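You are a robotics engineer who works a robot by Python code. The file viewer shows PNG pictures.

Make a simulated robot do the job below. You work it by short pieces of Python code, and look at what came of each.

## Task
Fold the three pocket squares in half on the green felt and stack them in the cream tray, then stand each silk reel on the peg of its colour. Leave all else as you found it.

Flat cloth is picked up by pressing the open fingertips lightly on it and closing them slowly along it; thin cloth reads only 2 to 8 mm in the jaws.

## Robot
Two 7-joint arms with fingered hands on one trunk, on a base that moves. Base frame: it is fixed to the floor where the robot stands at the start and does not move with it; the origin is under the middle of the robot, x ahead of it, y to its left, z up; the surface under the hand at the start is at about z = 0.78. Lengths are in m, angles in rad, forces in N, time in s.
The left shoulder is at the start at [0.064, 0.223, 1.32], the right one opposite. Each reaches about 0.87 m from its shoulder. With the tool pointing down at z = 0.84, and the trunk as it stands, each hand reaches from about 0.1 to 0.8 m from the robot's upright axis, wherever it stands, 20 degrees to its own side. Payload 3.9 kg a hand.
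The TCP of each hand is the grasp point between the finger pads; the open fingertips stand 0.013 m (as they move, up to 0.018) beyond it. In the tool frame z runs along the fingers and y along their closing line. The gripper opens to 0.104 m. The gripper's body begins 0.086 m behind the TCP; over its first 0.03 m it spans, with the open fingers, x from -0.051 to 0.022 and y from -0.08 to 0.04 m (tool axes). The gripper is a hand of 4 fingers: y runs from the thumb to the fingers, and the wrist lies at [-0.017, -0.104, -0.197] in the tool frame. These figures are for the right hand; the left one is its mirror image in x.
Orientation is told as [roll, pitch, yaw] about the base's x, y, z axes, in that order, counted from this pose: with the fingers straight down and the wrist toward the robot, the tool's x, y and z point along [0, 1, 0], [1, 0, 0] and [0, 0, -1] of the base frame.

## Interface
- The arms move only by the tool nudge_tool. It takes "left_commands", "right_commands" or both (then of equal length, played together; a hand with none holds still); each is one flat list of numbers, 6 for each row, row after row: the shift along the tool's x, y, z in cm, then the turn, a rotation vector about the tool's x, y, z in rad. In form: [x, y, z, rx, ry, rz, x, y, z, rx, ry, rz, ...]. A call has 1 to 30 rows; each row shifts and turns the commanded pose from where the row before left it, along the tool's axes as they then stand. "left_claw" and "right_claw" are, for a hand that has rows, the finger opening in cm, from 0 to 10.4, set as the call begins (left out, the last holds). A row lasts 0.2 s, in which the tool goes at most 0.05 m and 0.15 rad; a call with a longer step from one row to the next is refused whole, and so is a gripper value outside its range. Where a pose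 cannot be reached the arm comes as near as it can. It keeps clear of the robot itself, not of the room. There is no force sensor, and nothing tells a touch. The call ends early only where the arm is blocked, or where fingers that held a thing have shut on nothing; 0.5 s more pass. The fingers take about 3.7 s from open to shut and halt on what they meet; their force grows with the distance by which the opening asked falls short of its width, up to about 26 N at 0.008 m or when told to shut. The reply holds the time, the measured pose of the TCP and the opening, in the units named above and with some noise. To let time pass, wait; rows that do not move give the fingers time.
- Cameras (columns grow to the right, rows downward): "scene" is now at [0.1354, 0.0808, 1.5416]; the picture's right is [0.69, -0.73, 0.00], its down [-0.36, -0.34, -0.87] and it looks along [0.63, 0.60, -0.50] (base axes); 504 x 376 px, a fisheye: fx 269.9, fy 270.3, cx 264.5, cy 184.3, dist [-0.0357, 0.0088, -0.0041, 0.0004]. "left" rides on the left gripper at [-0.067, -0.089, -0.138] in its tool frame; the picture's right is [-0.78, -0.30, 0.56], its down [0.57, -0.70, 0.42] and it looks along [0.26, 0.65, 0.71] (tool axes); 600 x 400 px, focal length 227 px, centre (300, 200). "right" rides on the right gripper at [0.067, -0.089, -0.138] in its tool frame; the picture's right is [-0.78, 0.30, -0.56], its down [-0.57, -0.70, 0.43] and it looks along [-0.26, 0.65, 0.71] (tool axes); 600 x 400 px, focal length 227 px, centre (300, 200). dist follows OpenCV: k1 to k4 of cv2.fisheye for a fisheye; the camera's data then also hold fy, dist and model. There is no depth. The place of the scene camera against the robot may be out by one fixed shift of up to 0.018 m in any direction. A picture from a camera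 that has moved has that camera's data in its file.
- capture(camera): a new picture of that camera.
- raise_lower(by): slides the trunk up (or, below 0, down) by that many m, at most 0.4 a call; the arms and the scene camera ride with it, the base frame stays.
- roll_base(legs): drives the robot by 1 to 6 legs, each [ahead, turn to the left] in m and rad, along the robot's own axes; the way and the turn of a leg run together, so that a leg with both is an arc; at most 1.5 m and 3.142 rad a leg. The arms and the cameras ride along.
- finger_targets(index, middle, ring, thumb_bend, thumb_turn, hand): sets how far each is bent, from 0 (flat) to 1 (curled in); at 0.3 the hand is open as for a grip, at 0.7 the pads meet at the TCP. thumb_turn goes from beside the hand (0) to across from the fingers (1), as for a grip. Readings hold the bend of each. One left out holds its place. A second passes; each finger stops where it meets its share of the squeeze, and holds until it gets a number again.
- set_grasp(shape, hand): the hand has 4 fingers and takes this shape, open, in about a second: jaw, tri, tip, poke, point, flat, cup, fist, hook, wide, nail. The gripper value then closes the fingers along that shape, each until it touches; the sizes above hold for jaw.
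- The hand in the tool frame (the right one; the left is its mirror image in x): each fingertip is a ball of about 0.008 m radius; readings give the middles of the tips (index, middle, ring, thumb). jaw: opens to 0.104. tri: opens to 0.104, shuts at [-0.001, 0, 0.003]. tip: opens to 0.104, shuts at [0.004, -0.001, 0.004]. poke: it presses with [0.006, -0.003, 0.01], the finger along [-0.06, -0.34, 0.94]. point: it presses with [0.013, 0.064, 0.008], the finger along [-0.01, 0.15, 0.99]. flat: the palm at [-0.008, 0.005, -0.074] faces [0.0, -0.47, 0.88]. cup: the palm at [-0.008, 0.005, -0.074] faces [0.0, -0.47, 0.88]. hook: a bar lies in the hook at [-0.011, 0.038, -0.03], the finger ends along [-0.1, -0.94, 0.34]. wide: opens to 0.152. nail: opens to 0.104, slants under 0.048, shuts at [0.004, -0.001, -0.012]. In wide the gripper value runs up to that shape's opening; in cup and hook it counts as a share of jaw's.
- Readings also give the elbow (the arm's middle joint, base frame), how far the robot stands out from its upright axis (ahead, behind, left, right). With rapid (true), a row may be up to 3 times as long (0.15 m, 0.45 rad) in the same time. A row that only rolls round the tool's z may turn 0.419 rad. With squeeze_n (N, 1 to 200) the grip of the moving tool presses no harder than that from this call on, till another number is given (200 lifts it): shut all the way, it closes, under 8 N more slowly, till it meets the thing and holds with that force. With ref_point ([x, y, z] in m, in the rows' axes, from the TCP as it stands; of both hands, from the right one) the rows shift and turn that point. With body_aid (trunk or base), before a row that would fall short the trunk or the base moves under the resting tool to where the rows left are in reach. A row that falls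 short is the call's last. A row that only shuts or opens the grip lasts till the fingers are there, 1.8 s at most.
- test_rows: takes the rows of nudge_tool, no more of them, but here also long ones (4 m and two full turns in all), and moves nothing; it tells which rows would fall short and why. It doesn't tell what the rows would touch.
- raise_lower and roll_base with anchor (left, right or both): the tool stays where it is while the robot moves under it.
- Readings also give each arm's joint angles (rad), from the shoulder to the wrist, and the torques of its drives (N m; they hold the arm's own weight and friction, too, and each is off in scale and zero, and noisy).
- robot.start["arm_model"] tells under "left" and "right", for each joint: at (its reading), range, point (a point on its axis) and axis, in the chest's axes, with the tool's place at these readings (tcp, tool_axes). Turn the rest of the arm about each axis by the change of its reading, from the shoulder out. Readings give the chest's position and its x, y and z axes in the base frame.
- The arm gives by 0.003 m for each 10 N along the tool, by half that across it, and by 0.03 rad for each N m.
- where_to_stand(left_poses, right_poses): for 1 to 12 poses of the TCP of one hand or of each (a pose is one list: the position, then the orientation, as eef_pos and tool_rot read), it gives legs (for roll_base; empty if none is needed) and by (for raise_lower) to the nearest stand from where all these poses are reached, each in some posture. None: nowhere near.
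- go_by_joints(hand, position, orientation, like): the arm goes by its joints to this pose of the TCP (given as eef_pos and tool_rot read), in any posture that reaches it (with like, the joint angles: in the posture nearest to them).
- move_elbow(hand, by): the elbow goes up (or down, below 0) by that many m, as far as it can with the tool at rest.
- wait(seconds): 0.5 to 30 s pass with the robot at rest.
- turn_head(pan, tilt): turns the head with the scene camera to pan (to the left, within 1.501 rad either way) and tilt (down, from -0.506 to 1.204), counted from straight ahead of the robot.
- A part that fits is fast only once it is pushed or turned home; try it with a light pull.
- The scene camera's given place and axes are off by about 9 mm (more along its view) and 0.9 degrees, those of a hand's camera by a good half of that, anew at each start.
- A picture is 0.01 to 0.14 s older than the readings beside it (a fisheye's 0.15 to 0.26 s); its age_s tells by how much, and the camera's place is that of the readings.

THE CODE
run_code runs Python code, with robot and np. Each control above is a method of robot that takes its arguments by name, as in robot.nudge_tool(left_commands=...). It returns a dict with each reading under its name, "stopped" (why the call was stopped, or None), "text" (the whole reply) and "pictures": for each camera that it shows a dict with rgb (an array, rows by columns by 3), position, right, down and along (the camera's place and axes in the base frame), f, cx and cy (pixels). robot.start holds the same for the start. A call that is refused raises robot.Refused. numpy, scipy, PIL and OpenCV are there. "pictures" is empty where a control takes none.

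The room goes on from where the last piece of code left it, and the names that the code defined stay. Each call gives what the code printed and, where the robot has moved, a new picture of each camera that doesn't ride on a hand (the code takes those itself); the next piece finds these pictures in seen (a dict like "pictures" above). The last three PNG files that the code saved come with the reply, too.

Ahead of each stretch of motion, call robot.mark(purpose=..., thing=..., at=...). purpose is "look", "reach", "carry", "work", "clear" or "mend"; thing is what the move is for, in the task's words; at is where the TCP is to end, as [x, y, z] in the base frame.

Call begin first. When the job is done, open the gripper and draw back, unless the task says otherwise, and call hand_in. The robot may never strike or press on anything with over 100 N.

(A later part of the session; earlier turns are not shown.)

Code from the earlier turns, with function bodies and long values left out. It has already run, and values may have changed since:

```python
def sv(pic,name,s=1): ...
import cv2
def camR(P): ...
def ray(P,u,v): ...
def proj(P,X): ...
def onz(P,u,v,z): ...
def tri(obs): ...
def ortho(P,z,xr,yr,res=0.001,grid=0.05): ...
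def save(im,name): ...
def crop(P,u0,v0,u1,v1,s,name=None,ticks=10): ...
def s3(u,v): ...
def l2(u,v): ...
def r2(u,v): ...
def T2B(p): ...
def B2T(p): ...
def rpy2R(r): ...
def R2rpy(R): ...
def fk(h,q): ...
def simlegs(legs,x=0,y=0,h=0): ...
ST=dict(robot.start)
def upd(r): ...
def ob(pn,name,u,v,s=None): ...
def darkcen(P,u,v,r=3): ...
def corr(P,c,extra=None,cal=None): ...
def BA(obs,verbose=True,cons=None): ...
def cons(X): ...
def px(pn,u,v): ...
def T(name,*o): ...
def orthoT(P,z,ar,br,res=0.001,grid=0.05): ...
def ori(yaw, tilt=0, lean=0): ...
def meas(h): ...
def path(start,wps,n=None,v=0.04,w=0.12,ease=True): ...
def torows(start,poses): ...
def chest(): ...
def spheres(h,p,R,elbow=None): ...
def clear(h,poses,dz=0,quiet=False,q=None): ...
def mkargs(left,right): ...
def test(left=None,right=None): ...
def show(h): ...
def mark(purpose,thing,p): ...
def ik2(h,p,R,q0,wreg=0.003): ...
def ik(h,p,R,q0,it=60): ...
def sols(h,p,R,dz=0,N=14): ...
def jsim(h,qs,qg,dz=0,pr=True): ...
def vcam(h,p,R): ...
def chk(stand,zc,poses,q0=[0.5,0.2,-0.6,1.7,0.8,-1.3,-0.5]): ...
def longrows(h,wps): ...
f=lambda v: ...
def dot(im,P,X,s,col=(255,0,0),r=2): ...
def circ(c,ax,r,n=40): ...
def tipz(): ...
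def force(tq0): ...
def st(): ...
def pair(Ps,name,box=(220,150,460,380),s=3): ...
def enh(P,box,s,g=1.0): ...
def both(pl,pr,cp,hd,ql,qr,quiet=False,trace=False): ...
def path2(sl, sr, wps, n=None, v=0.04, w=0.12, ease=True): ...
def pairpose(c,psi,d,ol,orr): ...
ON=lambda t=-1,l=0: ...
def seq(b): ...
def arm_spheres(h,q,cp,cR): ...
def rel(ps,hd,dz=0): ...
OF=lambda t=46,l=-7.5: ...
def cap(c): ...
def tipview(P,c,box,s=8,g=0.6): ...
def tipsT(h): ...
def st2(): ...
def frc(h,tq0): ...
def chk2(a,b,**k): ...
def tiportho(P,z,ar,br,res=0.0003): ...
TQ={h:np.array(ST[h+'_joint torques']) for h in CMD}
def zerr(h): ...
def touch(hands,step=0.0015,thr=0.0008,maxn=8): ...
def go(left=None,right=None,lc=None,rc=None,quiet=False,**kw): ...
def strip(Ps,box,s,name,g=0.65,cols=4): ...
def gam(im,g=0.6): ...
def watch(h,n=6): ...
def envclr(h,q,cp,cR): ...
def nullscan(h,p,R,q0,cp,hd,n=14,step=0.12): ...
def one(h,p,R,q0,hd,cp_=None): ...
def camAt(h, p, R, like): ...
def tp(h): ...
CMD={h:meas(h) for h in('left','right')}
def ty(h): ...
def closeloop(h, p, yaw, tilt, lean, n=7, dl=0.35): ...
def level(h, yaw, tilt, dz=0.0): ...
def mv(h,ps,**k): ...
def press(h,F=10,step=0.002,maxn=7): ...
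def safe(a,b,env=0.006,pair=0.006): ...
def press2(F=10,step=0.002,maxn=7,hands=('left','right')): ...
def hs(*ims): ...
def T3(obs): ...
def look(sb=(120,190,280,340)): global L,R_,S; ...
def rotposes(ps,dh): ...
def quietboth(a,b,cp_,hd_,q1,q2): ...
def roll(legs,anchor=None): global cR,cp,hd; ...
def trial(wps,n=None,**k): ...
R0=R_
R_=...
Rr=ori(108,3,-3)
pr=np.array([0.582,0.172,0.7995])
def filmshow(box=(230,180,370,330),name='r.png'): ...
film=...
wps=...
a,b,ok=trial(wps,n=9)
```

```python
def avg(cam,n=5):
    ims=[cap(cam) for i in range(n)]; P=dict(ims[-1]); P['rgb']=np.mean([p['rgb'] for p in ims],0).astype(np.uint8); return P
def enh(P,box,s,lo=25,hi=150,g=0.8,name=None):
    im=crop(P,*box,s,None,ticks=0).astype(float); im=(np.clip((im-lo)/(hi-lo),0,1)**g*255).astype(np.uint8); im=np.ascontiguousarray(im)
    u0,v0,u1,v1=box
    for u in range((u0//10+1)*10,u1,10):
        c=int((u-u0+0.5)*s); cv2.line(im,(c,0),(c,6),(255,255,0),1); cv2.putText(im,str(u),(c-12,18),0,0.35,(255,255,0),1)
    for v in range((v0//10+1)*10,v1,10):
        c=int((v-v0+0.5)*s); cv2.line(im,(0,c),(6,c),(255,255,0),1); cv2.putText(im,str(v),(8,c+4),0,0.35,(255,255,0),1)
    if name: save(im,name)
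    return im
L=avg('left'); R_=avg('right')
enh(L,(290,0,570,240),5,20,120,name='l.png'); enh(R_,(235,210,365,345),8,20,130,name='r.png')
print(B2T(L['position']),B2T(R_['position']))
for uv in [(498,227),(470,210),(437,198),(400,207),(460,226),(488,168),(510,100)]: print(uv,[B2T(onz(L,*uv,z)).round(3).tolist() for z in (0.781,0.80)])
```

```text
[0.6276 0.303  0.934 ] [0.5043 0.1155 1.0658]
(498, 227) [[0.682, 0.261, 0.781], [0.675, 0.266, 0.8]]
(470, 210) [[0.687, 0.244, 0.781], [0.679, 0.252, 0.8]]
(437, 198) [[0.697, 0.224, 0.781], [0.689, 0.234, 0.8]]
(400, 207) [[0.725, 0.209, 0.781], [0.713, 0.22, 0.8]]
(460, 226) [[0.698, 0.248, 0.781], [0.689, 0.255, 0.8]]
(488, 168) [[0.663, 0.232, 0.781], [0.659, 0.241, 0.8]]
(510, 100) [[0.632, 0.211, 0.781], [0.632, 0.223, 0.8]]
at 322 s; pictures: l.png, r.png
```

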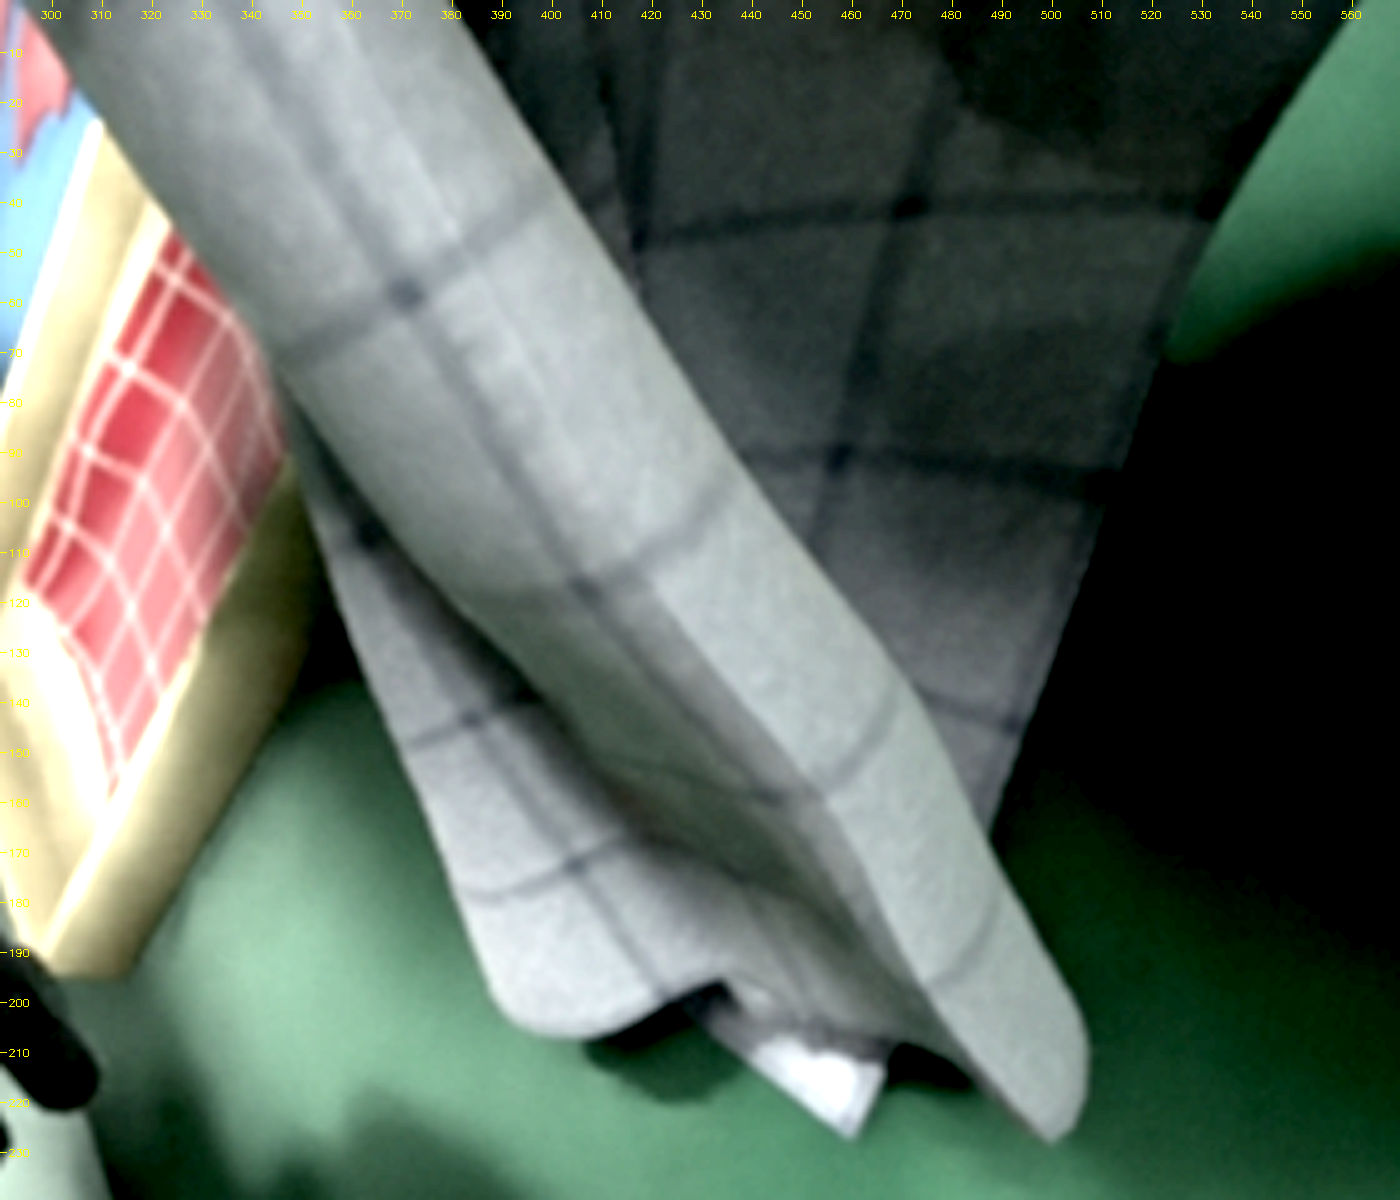

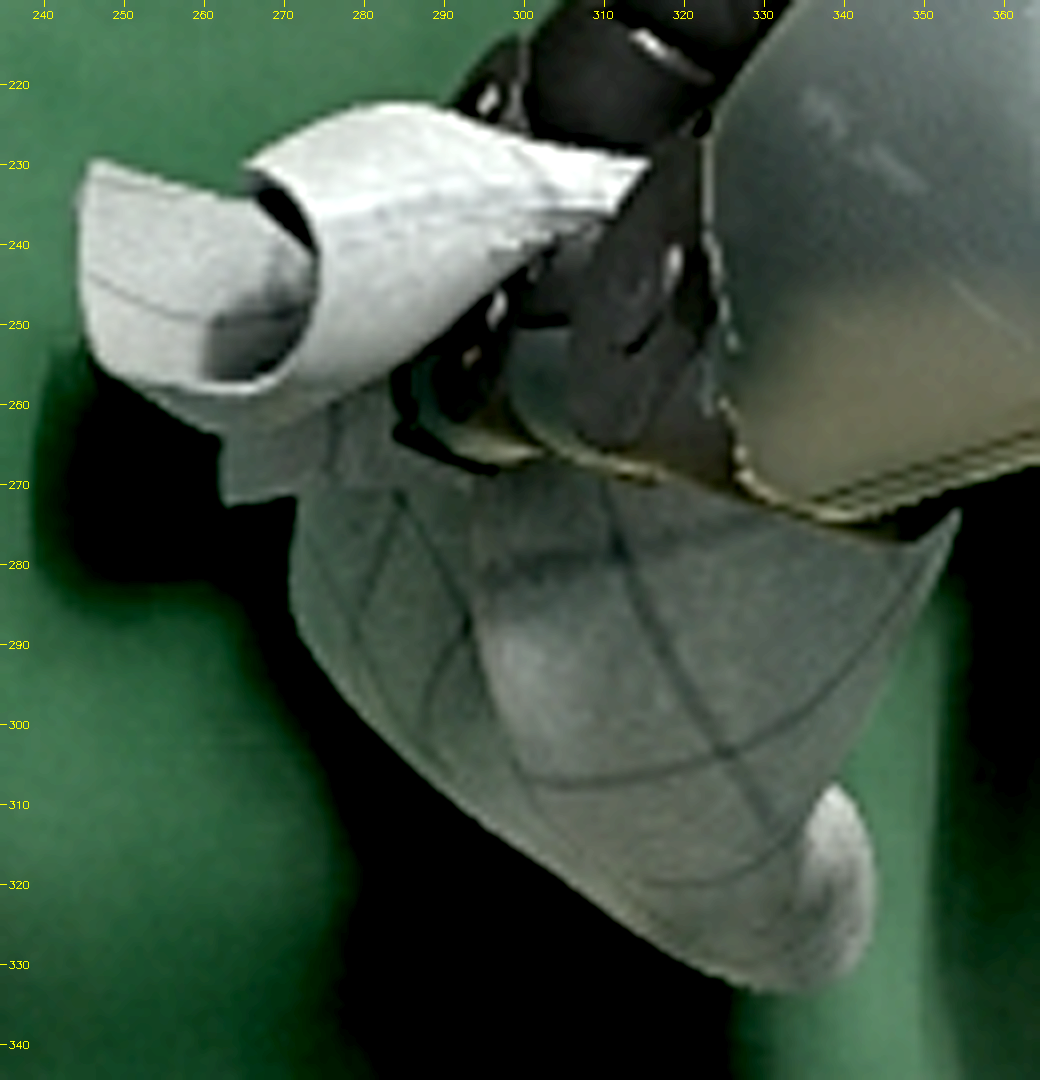

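```python
S=avg('scene',6); C=corr(S,'S'); enh(S,(215,255,295,330),12,20,130,name='s.png')
for n,o in [('tip',[(L,499,227),(C,227,282)]),('V3 end',[(L,507,208),(C,229,284)]),('rl',[(L,395,203),(R_,341,325)])]:
    t=tri(o); X=t[0] if isinstance(t,tuple) else t
    print(n,B2T(X).round(3),[(proj(P,X)-[u,v]).round(1).tolist() for P,u,v in o])
# crest V4: successive points 25 mm apart along the rays
pts=[(499,227),(476,196),(454,158),(417,114),(379,53)]
for z0 in (0.785,0.795,0.805):
    X=B2T(onz(L,*pts[0],z0)); out=[X]
    for uv in pts[1:]:
        o,d=ray(L,*uv); o=B2T(o); d=B2T(d); d=d/np.linalg.norm(d); w=X-o; tt=w@d; h2=0.025**2-(w@w-tt*tt); X=o+d*(tt-np.sqrt(max(h2,0))); out.append(X)
    print(z0,np.array(out).round(3).tolist())
```

```text
tip [0.678 0.264 0.792] [[-1.0, 0.1], [-0.0, 0.1]]
V3 end [0.667 0.261 0.799] [[-1.8, 0.1], [-0.1, 0.2]]
rl [0.712 0.213 0.793] [[7.0, -3.3], [4.0, 1.6]]
0.785 [[0.68, 0.262, 0.785], [0.671, 0.25, 0.805], [0.66, 0.237, 0.823], [0.652, 0.217, 0.84], [0.638, 0.199, 0.864]]
0.795 [[0.677, 0.265, 0.795], [0.667, 0.254, 0.816], [0.656, 0.245, 0.836], [0.648, 0.23, 0.855], [0.636, 0.215, 0.875]]
0.805 [[0.673, 0.267, 0.805], [0.663, 0.259, 0.826], [0.652, 0.252, 0.848], [0.644, 0.244, 0.87], [0.634, 0.241, 0.893]]
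at 322 s; pictures: s.png
```

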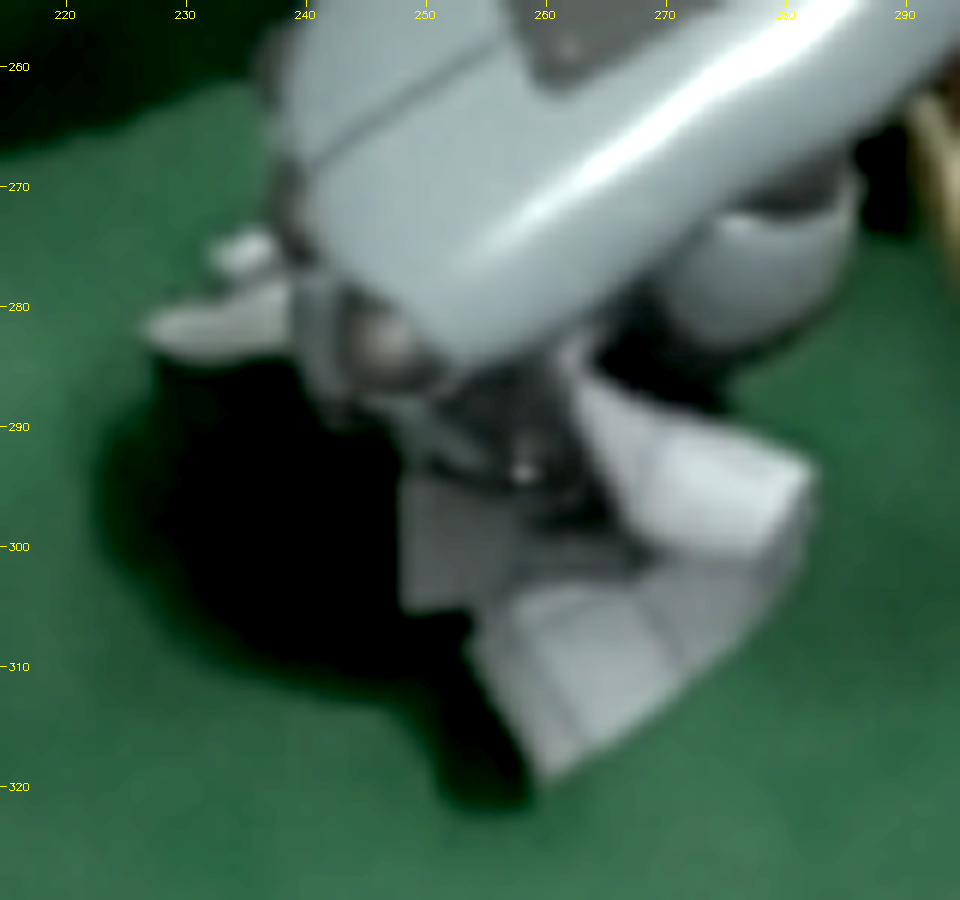

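```python
wps=[((np.array([0.745,0.232,0.860]),ori(-81,30,0)),(np.array([0.535,0.198,0.905]),ori(92,-6,0))),
     ((np.array([0.695,0.250,0.858]),ori(-72,18,0)),(np.array([0.515,0.190,0.885]),ori(96,-8,0)))]
a,b,ok=trial(wps,n=8)
a2=path(a[-1],[(np.array([0.655,0.248,0.805]),ori(-68,8,0))],n=4); safe(a+a2,b)
```

```text
{'env': (0.009, 0, 'left', 'wrist', 'shelf'), 'pair': (0.041, 0, 'housing', 'kn'), 'ik': (0.0, 7, 'right'), 'marg': (0.25, 7, 'left', 4), 'swmin': (0.343, 7, 'left'), 'swmax': (0.389, 0, 'left')} 
   ql [ 0.22  0.98 -0.89  2.27  0.27 -0.86  0.27] qr [ 1.41  0.99 -1.86  1.94 -0.9   0.7   1.86]
True reach ok
{'env': (0.009, 0, 'left', 'wrist', 'shelf'), 'pair': (0.041, 0, 'housing', 'kn'), 'ik': (0.0, 11, 'right'), 'marg': (0.25, 7, 'left', 4), 'swmin': (0.343, 7, 'left'), 'swmax': (0.389, 0, 'left')} 
   ql [ 0.15  0.91 -0.93  2.2   0.29 -0.85  0.33] qr [ 1.38  0.99 -1.83  1.94 -0.93  0.72  1.88]
at 322 s; pictures: scene
```

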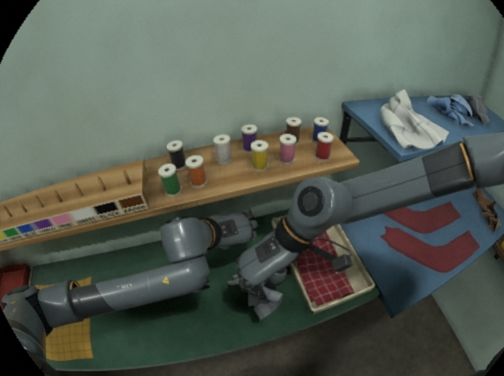

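```python
mark('reach','grey pocket square',wps[-1][0][0])
go(a,b,quiet=True); L=avg('left',3); R_=avg('right',3); S=avg('scene',4)
enh(L,(280,60,560,360),4,20,150,name='l.png'); enh(R_,(235,200,400,345),6,20,150,name='r.png'); enh(S,(205,245,300,345),9,20,140,name='s.png')
```

```text
at 324 s; pictures: scene, l.png, r.png, s.png
```

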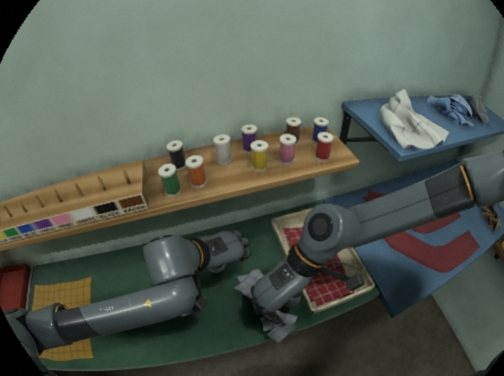

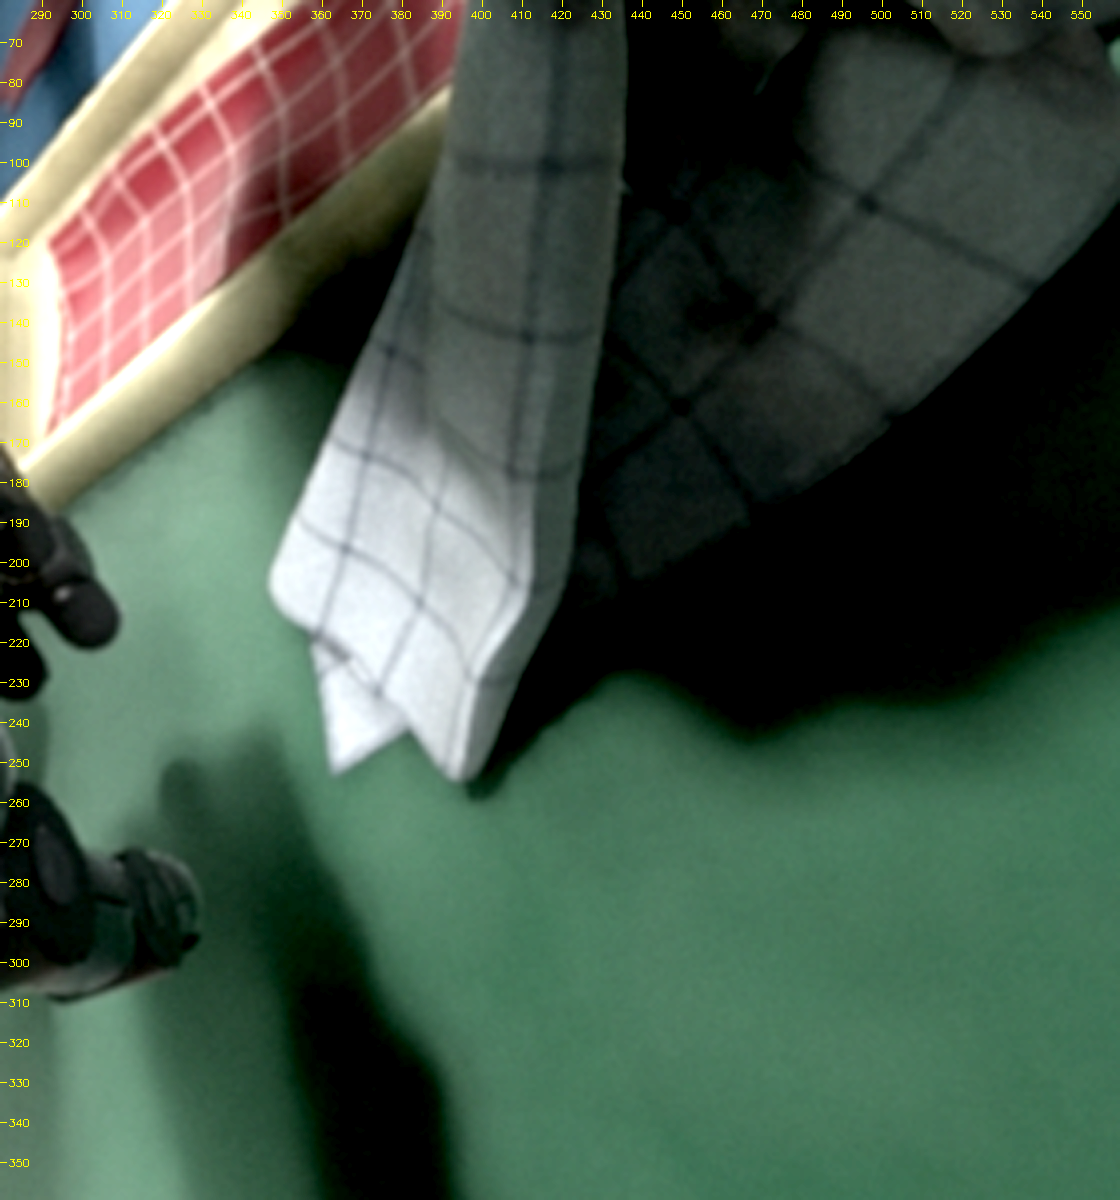

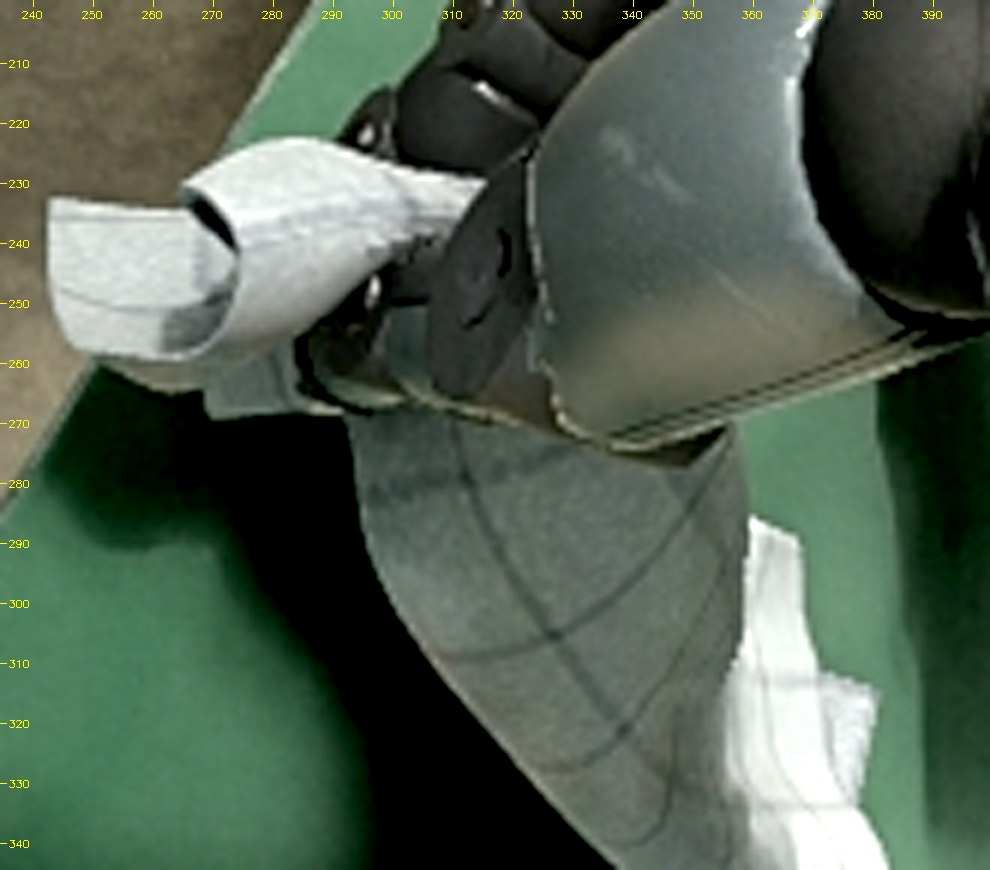

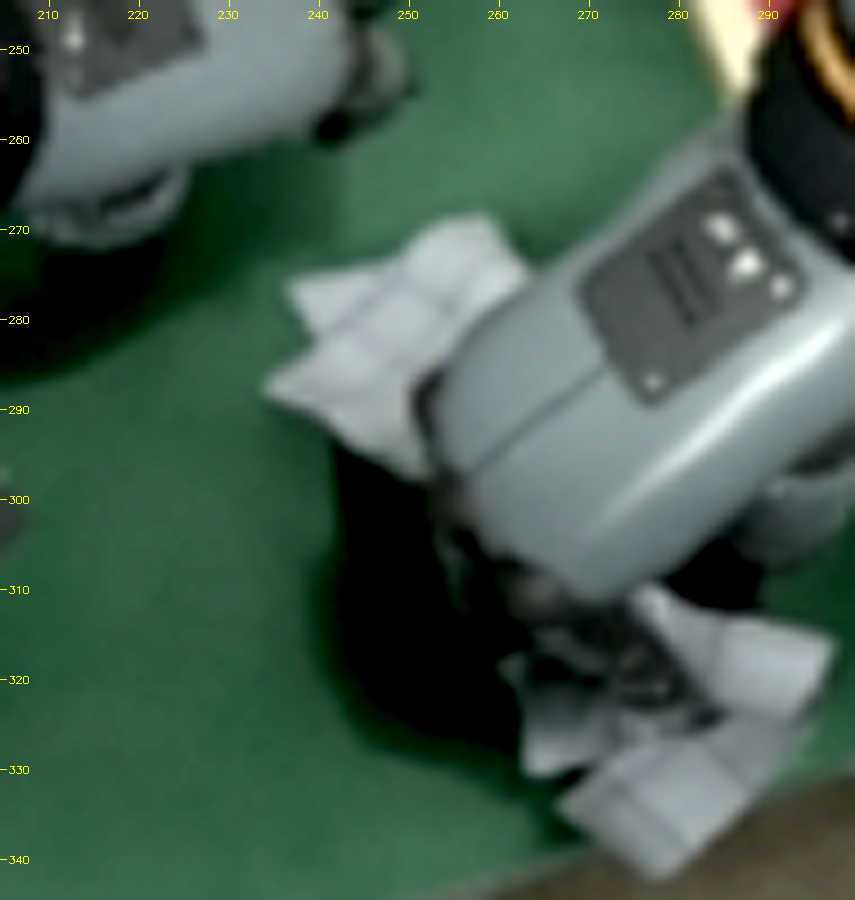

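```python
C=corr(S,'S')
for n,o in [('tip',[(L,395,254),(C,234,288)]),('lowc',[(L,363,253),(C,236.5,276)]),('rl',[(L,348,205),(C,257,268.5)]),('C0L5',[(L,375,233),(C,243,281)]),('C0L6',[(L,358,219),(C,249,274)]),('C1L6',[(L,366,197),(C,255,279)])]:
    t=tri(o); X=t[0] if isinstance(t,tuple) else t
    print(n,B2T(X).round(3),[(proj(P,X)-[u,v]).round(1).tolist() for P,u,v in o])
def chain(P,pts,z0,step=0.025,near=True):
    X=B2T(onz(P,*pts[0],z0)); out=[X]
    for uv in pts[1:]:
        o,d=ray(P,*uv); o=B2T(o); d=B2T(d); d=d/np.linalg.norm(d); w=X-o; tt=w@d; h2=step**2-(w@w-tt*tt); X=o+d*(tt-(1 if near else -1)*np.sqrt(max(h2,0))); out.append(X)
    return np.array(out).round(3).tolist()
for z0 in (0.785,0.792): print(chain(L,[(395,254),(399,230),(412,207),(413,178),(416,144),(421,100)],z0))
for z0 in (0.783,0.788): print(chain(L,[(375,233),(385,211),(389,187)],z0))
print(B2T(L['position']))
```

```text
tip [0.663 0.251 0.779] [[-0.6, 0.2], [0.1, 0.2]]
lowc [0.702 0.235 0.766] [[0.4, -0.3], [-0.1, -0.1]]
rl [0.705 0.177 0.772] [[0.5, -0.3], [-0.2, -0.2]]
C0L5 [0.679 0.223 0.773] [[0.3, -0.1], [-0.1, -0.1]]
C0L6 [0.693 0.202 0.776] [[0.3, -0.2], [-0.1, -0.1]]
C1L6 [0.667 0.194 0.792] [[1.0, -0.5], [-0.2, -0.4]]
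[[0.659, 0.253, 0.785], [0.642, 0.241, 0.8], [0.622, 0.235, 0.813], [0.608, 0.227, 0.833], [0.594, 0.221, 0.852], [0.579, 0.216, 0.872]]
[[0.655, 0.255, 0.792], [0.639, 0.245, 0.808], [0.619, 0.24, 0.822], [0.605, 0.233, 0.842], [0.591, 0.23, 0.863], [0.577, 0.228, 0.883]]
[[0.673, 0.228, 0.783], [0.653, 0.217, 0.793], [0.636, 0.208, 0.808]]
[[0.67, 0.23, 0.788], [0.65, 0.22, 0.798], [0.633, 0.212, 0.815]]
[0.5657 0.3132 0.962 ]
at 324 s; pictures: none, as the robot has not moved
```

```python
Rl=ori(-62,8,0); pl=np.array([0.638,0.235,0.800])
a=path(CMD['left'],[(pl+[0.018,0.008,0.032],ori(-65,11,0)),(pl,Rl)],n=7)
ok=safe(a,None); t=robot.test_rows(**mkargs(a,None))['text']; print(t[:40])
if ok and t.startswith('every'):
    mark('reach','grey pocket square',pl)
    TQ['left']=np.array(ST['left_joint torques'])
    mv('left',a,c=4.2); print(zerr('left')); tp('left'); print(tipsT('left').round(3))
    L=avg('left',3); enh(L,(260,120,460,340),5,15,150,name='l.png'); R_=avg('right',3); enh(R_,(285,250,440,400),6,20,170,name='r.png')
```

```text
{'env': (0.049, 0, 'left', 'flange', 'shelf'), 'pair': (0.036, 6, 'cam', 'index'), 'ik': (0.0, 6, 'right'), 'marg': (0.23, 1, 'left', 4), 'swmin': (0.338, 2, 'left'), 'swmax': (0.374, 1, 'right')} 
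   ql [ 0.08  0.8  -0.94  2.19  0.11 -0.92  0.44] qr [ 1.41  0.99 -1.87  1.94 -0.89  0.7   1.86]
every row is in reach
left fingertips at
0.0
325.7 w 0.042 [[0.0282, 0.0042], [0.0299, 0.0037], [-0.0302, 0.0032]] z [0.7966 0.7996 0.7948] F [ 4.3  0.5 -1.1] p [0.6378 0.2345 0.8   ]
[[0.643 0.205 0.797]
 [0.662 0.213 0.8  ]
 [0.679 0.225 0.806]
 [0.624 0.261 0.795]]
at 326 s; pictures: scene, l.png, r.png
```

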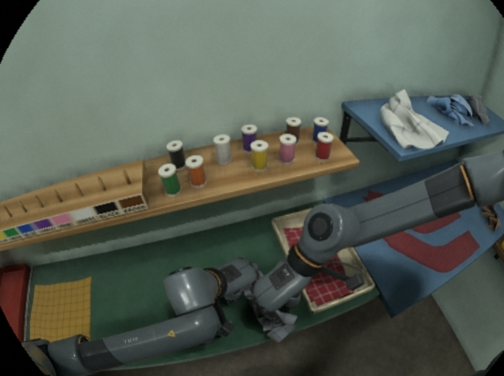

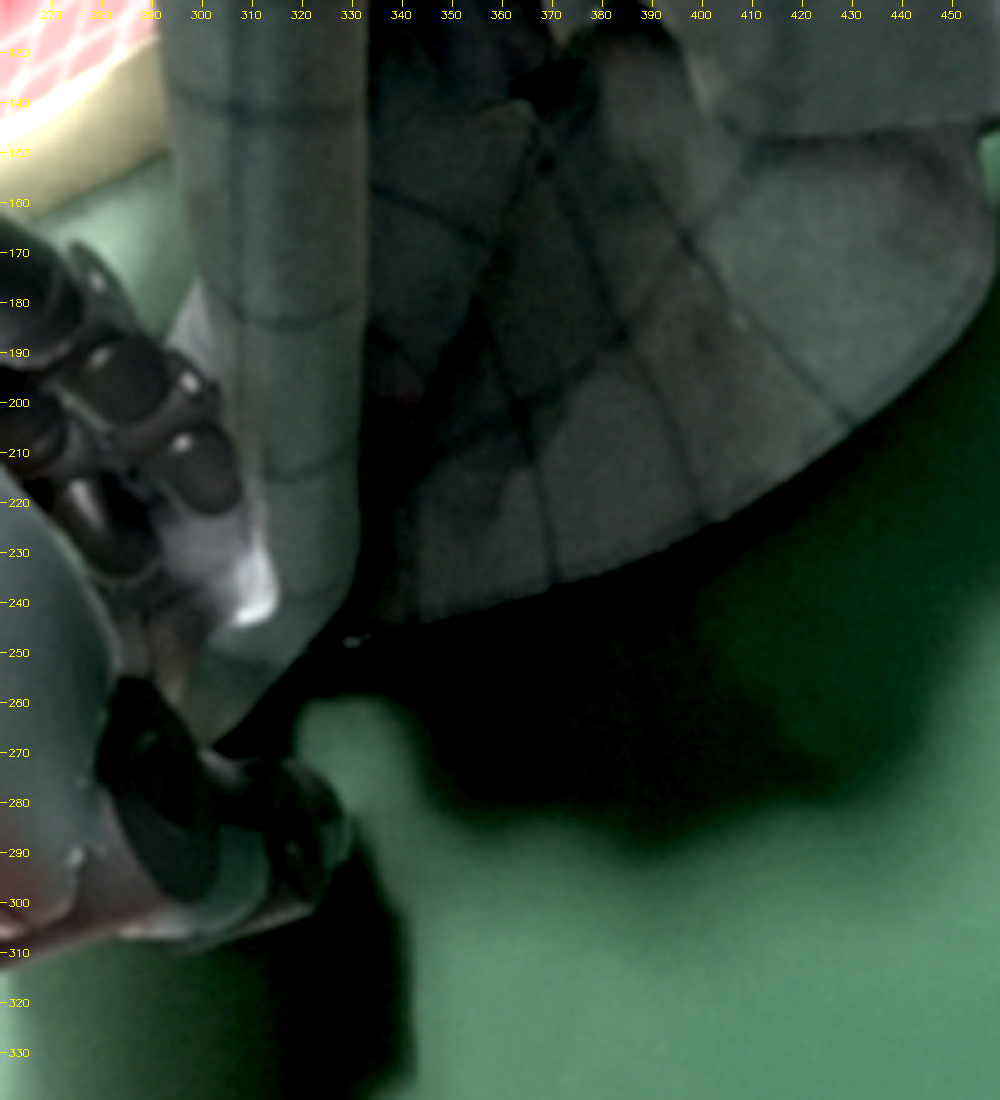

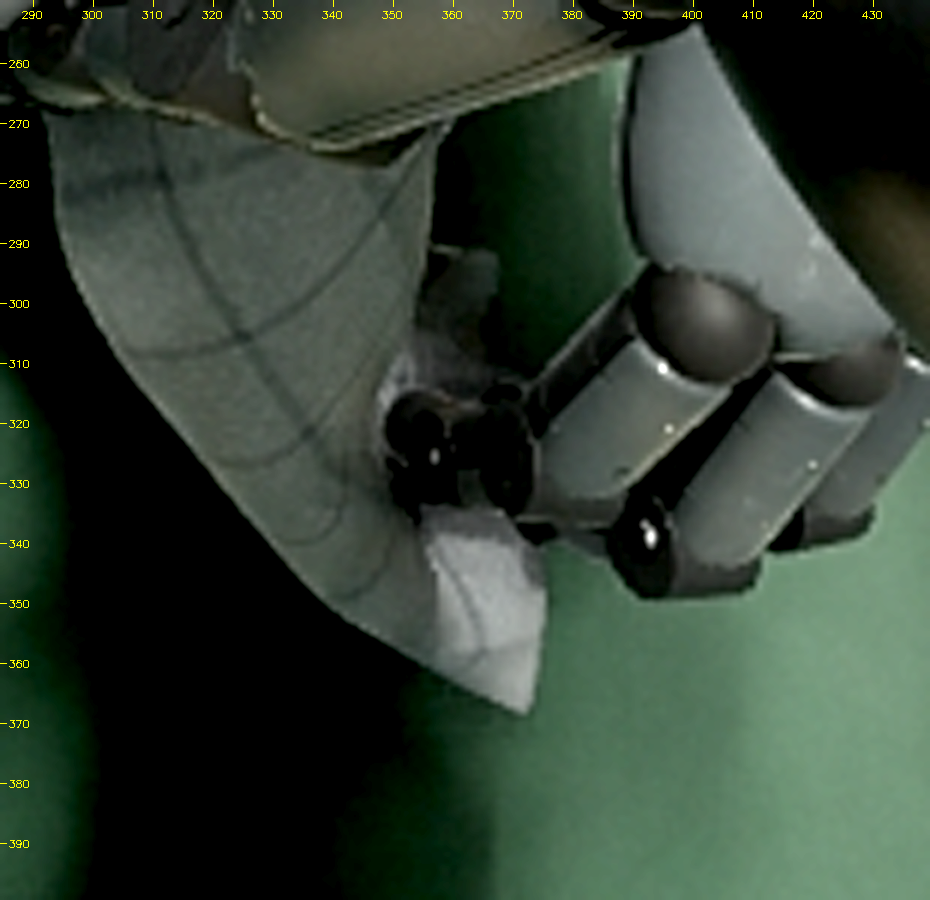

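```python
mark('work','grey pocket square',pl)
d=Rl[:,1].copy(); d[2]=0
a=path(CMD['left'],[(pl+d*0.010+[-0.003,-0.002,-0.001],Rl)],n=4,ease=False)
if safe(a,None):
    film=[]; mv('left',a,c=0); tp('left'); film.append(cap('left')); watch('left',5); filmshow((260,170,400,320),'l.png')
    R_=avg('right',3); enh(R_,(285,250,440,400),6,20,170,name='r.png')
```

```text
{'env': (0.084, 3, 'right', 'housing', 'shelf'), 'pair': (0.025, 3, 'cam', 'index'), 'ik': (0.0, 3, 'right'), 'marg': (0.32, 0, 'left', 4), 'swmin': (0.356, 0, 'left'), 'swmax': (0.374, 0, 'right')} 
   ql [ 0.1   0.77 -0.95  2.17  0.1  -0.94  0.44] qr [ 1.46  0.98 -1.93  1.95 -0.84  0.67  1.82]
326.9 w 0.009 [[0.0108, 0.0057], [0.0138, 0.0041], [-0.0162, 0.0029]] z [0.7939 0.7979 0.7958] F [ 5.4 -1.  -1.8] p [0.6396 0.2238 0.7997]
327.4 0.0 [[-0.007, 0.0033, 0.0039], [0.0112, 0.0055, 0.0061], [0.0004, -0.0119, 0.0038]] [0.7954 0.7956 0.7954] [ 4.9 -0.8 -1.3]
328.0 0.0 [[-0.0068, 0.0043, 0.0053], [0.0105, 0.0048, 0.0042], [0.0008, -0.0101, 0.0043]] [0.794  0.7972 0.795 ] [ 3.8  0.9 -0.6]
at 328 s; pictures: scene, l.png, r.png
```

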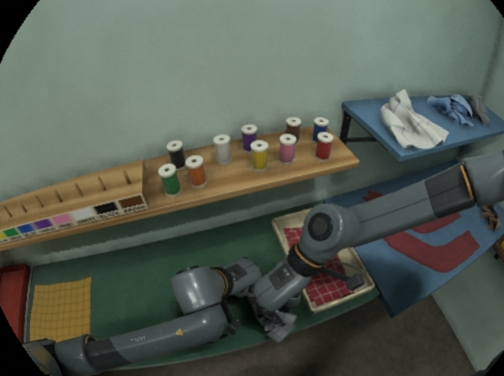

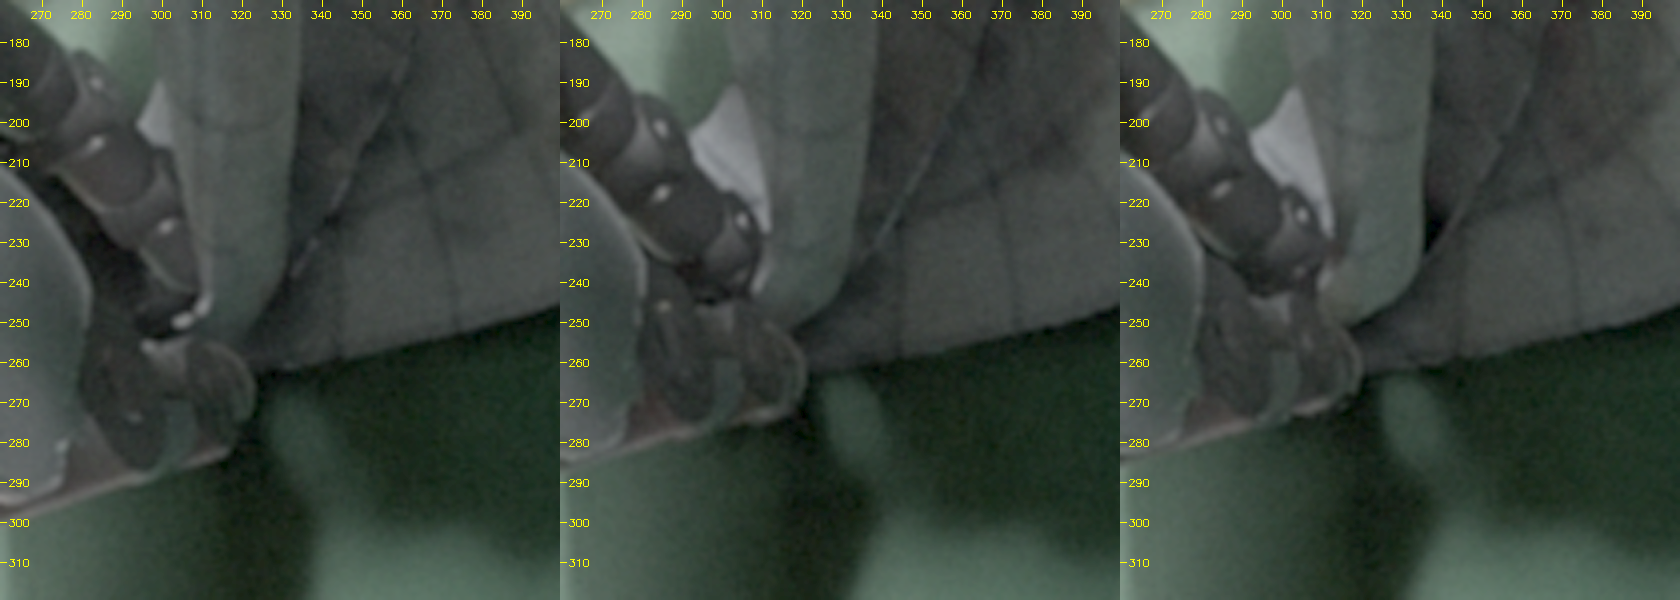

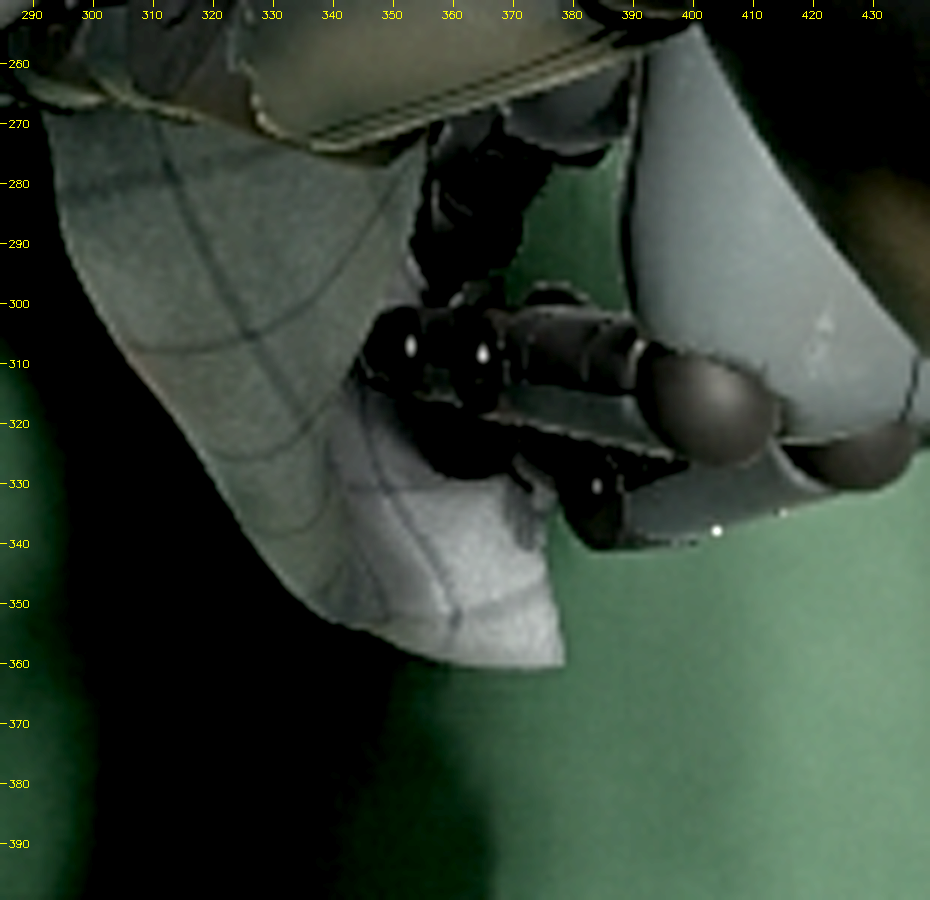

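```python
wps=[((np.array([0.660,0.230,0.835]),ori(-68,16,0)),(np.array([0.517,0.197,0.893]),ori(95,-7,0))),
     ((np.array([0.705,0.250,0.885]),ori(-77,32,0)),(np.array([0.535,0.228,0.912]),ori(91,-5,0))),
     ((np.array([0.735,0.272,0.918]),ori(-82,44,0)),(np.array([0.559,0.265,0.926]),ori(88,-3,0))),
     ((np.array([0.752,0.288,0.928]),ori(-83,48,0)),(np.array([0.576,0.290,0.928]),ori(86,-2,0)))]
a,b,ok=trial(wps,n=13); print(np.round([np.linalg.norm(x[0]-y[0]) for x,y in zip(a,b)],3))
```

```text
{'env': (0.013, 12, 'left', 'palm2', 'shelf'), 'pair': (0.011, 12, 'palm', 'kn'), 'ik': (0.0, 12, 'right'), 'marg': (0.19, 9, 'left', 4), 'swmin': (0.31, 10, 'left'), 'swmax': (0.394, 12, 'right')} 
   ql [ 0.14  1.15 -0.82  2.31 -0.14 -0.69  0.16] qr [ 1.64  0.72 -1.86  1.86 -0.92  0.49  2.27]
True reach ok
[0.155 0.155 0.157 0.16  0.164 0.168 0.171 0.174 0.176 0.176 0.176 0.176 0.176]
at 328 s; pictures: scene
```

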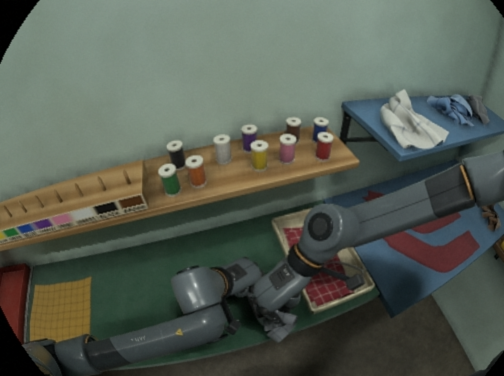

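```python
mark('work','grey pocket square',wps[-1][0][0])
go(a,b,quiet=True); L=avg('left',3); R_=avg('right',3); S=avg('scene',4)
enh(L,(280,0,600,340),3,15,140,name='l.png'); enh(R_,(205,200,460,360),5,20,150,name='r.png'); enh(S,(185,245,280,345),9,20,140,name='s.png')
```

```text
at 331 s; pictures: scene, l.png, r.png, s.png
```

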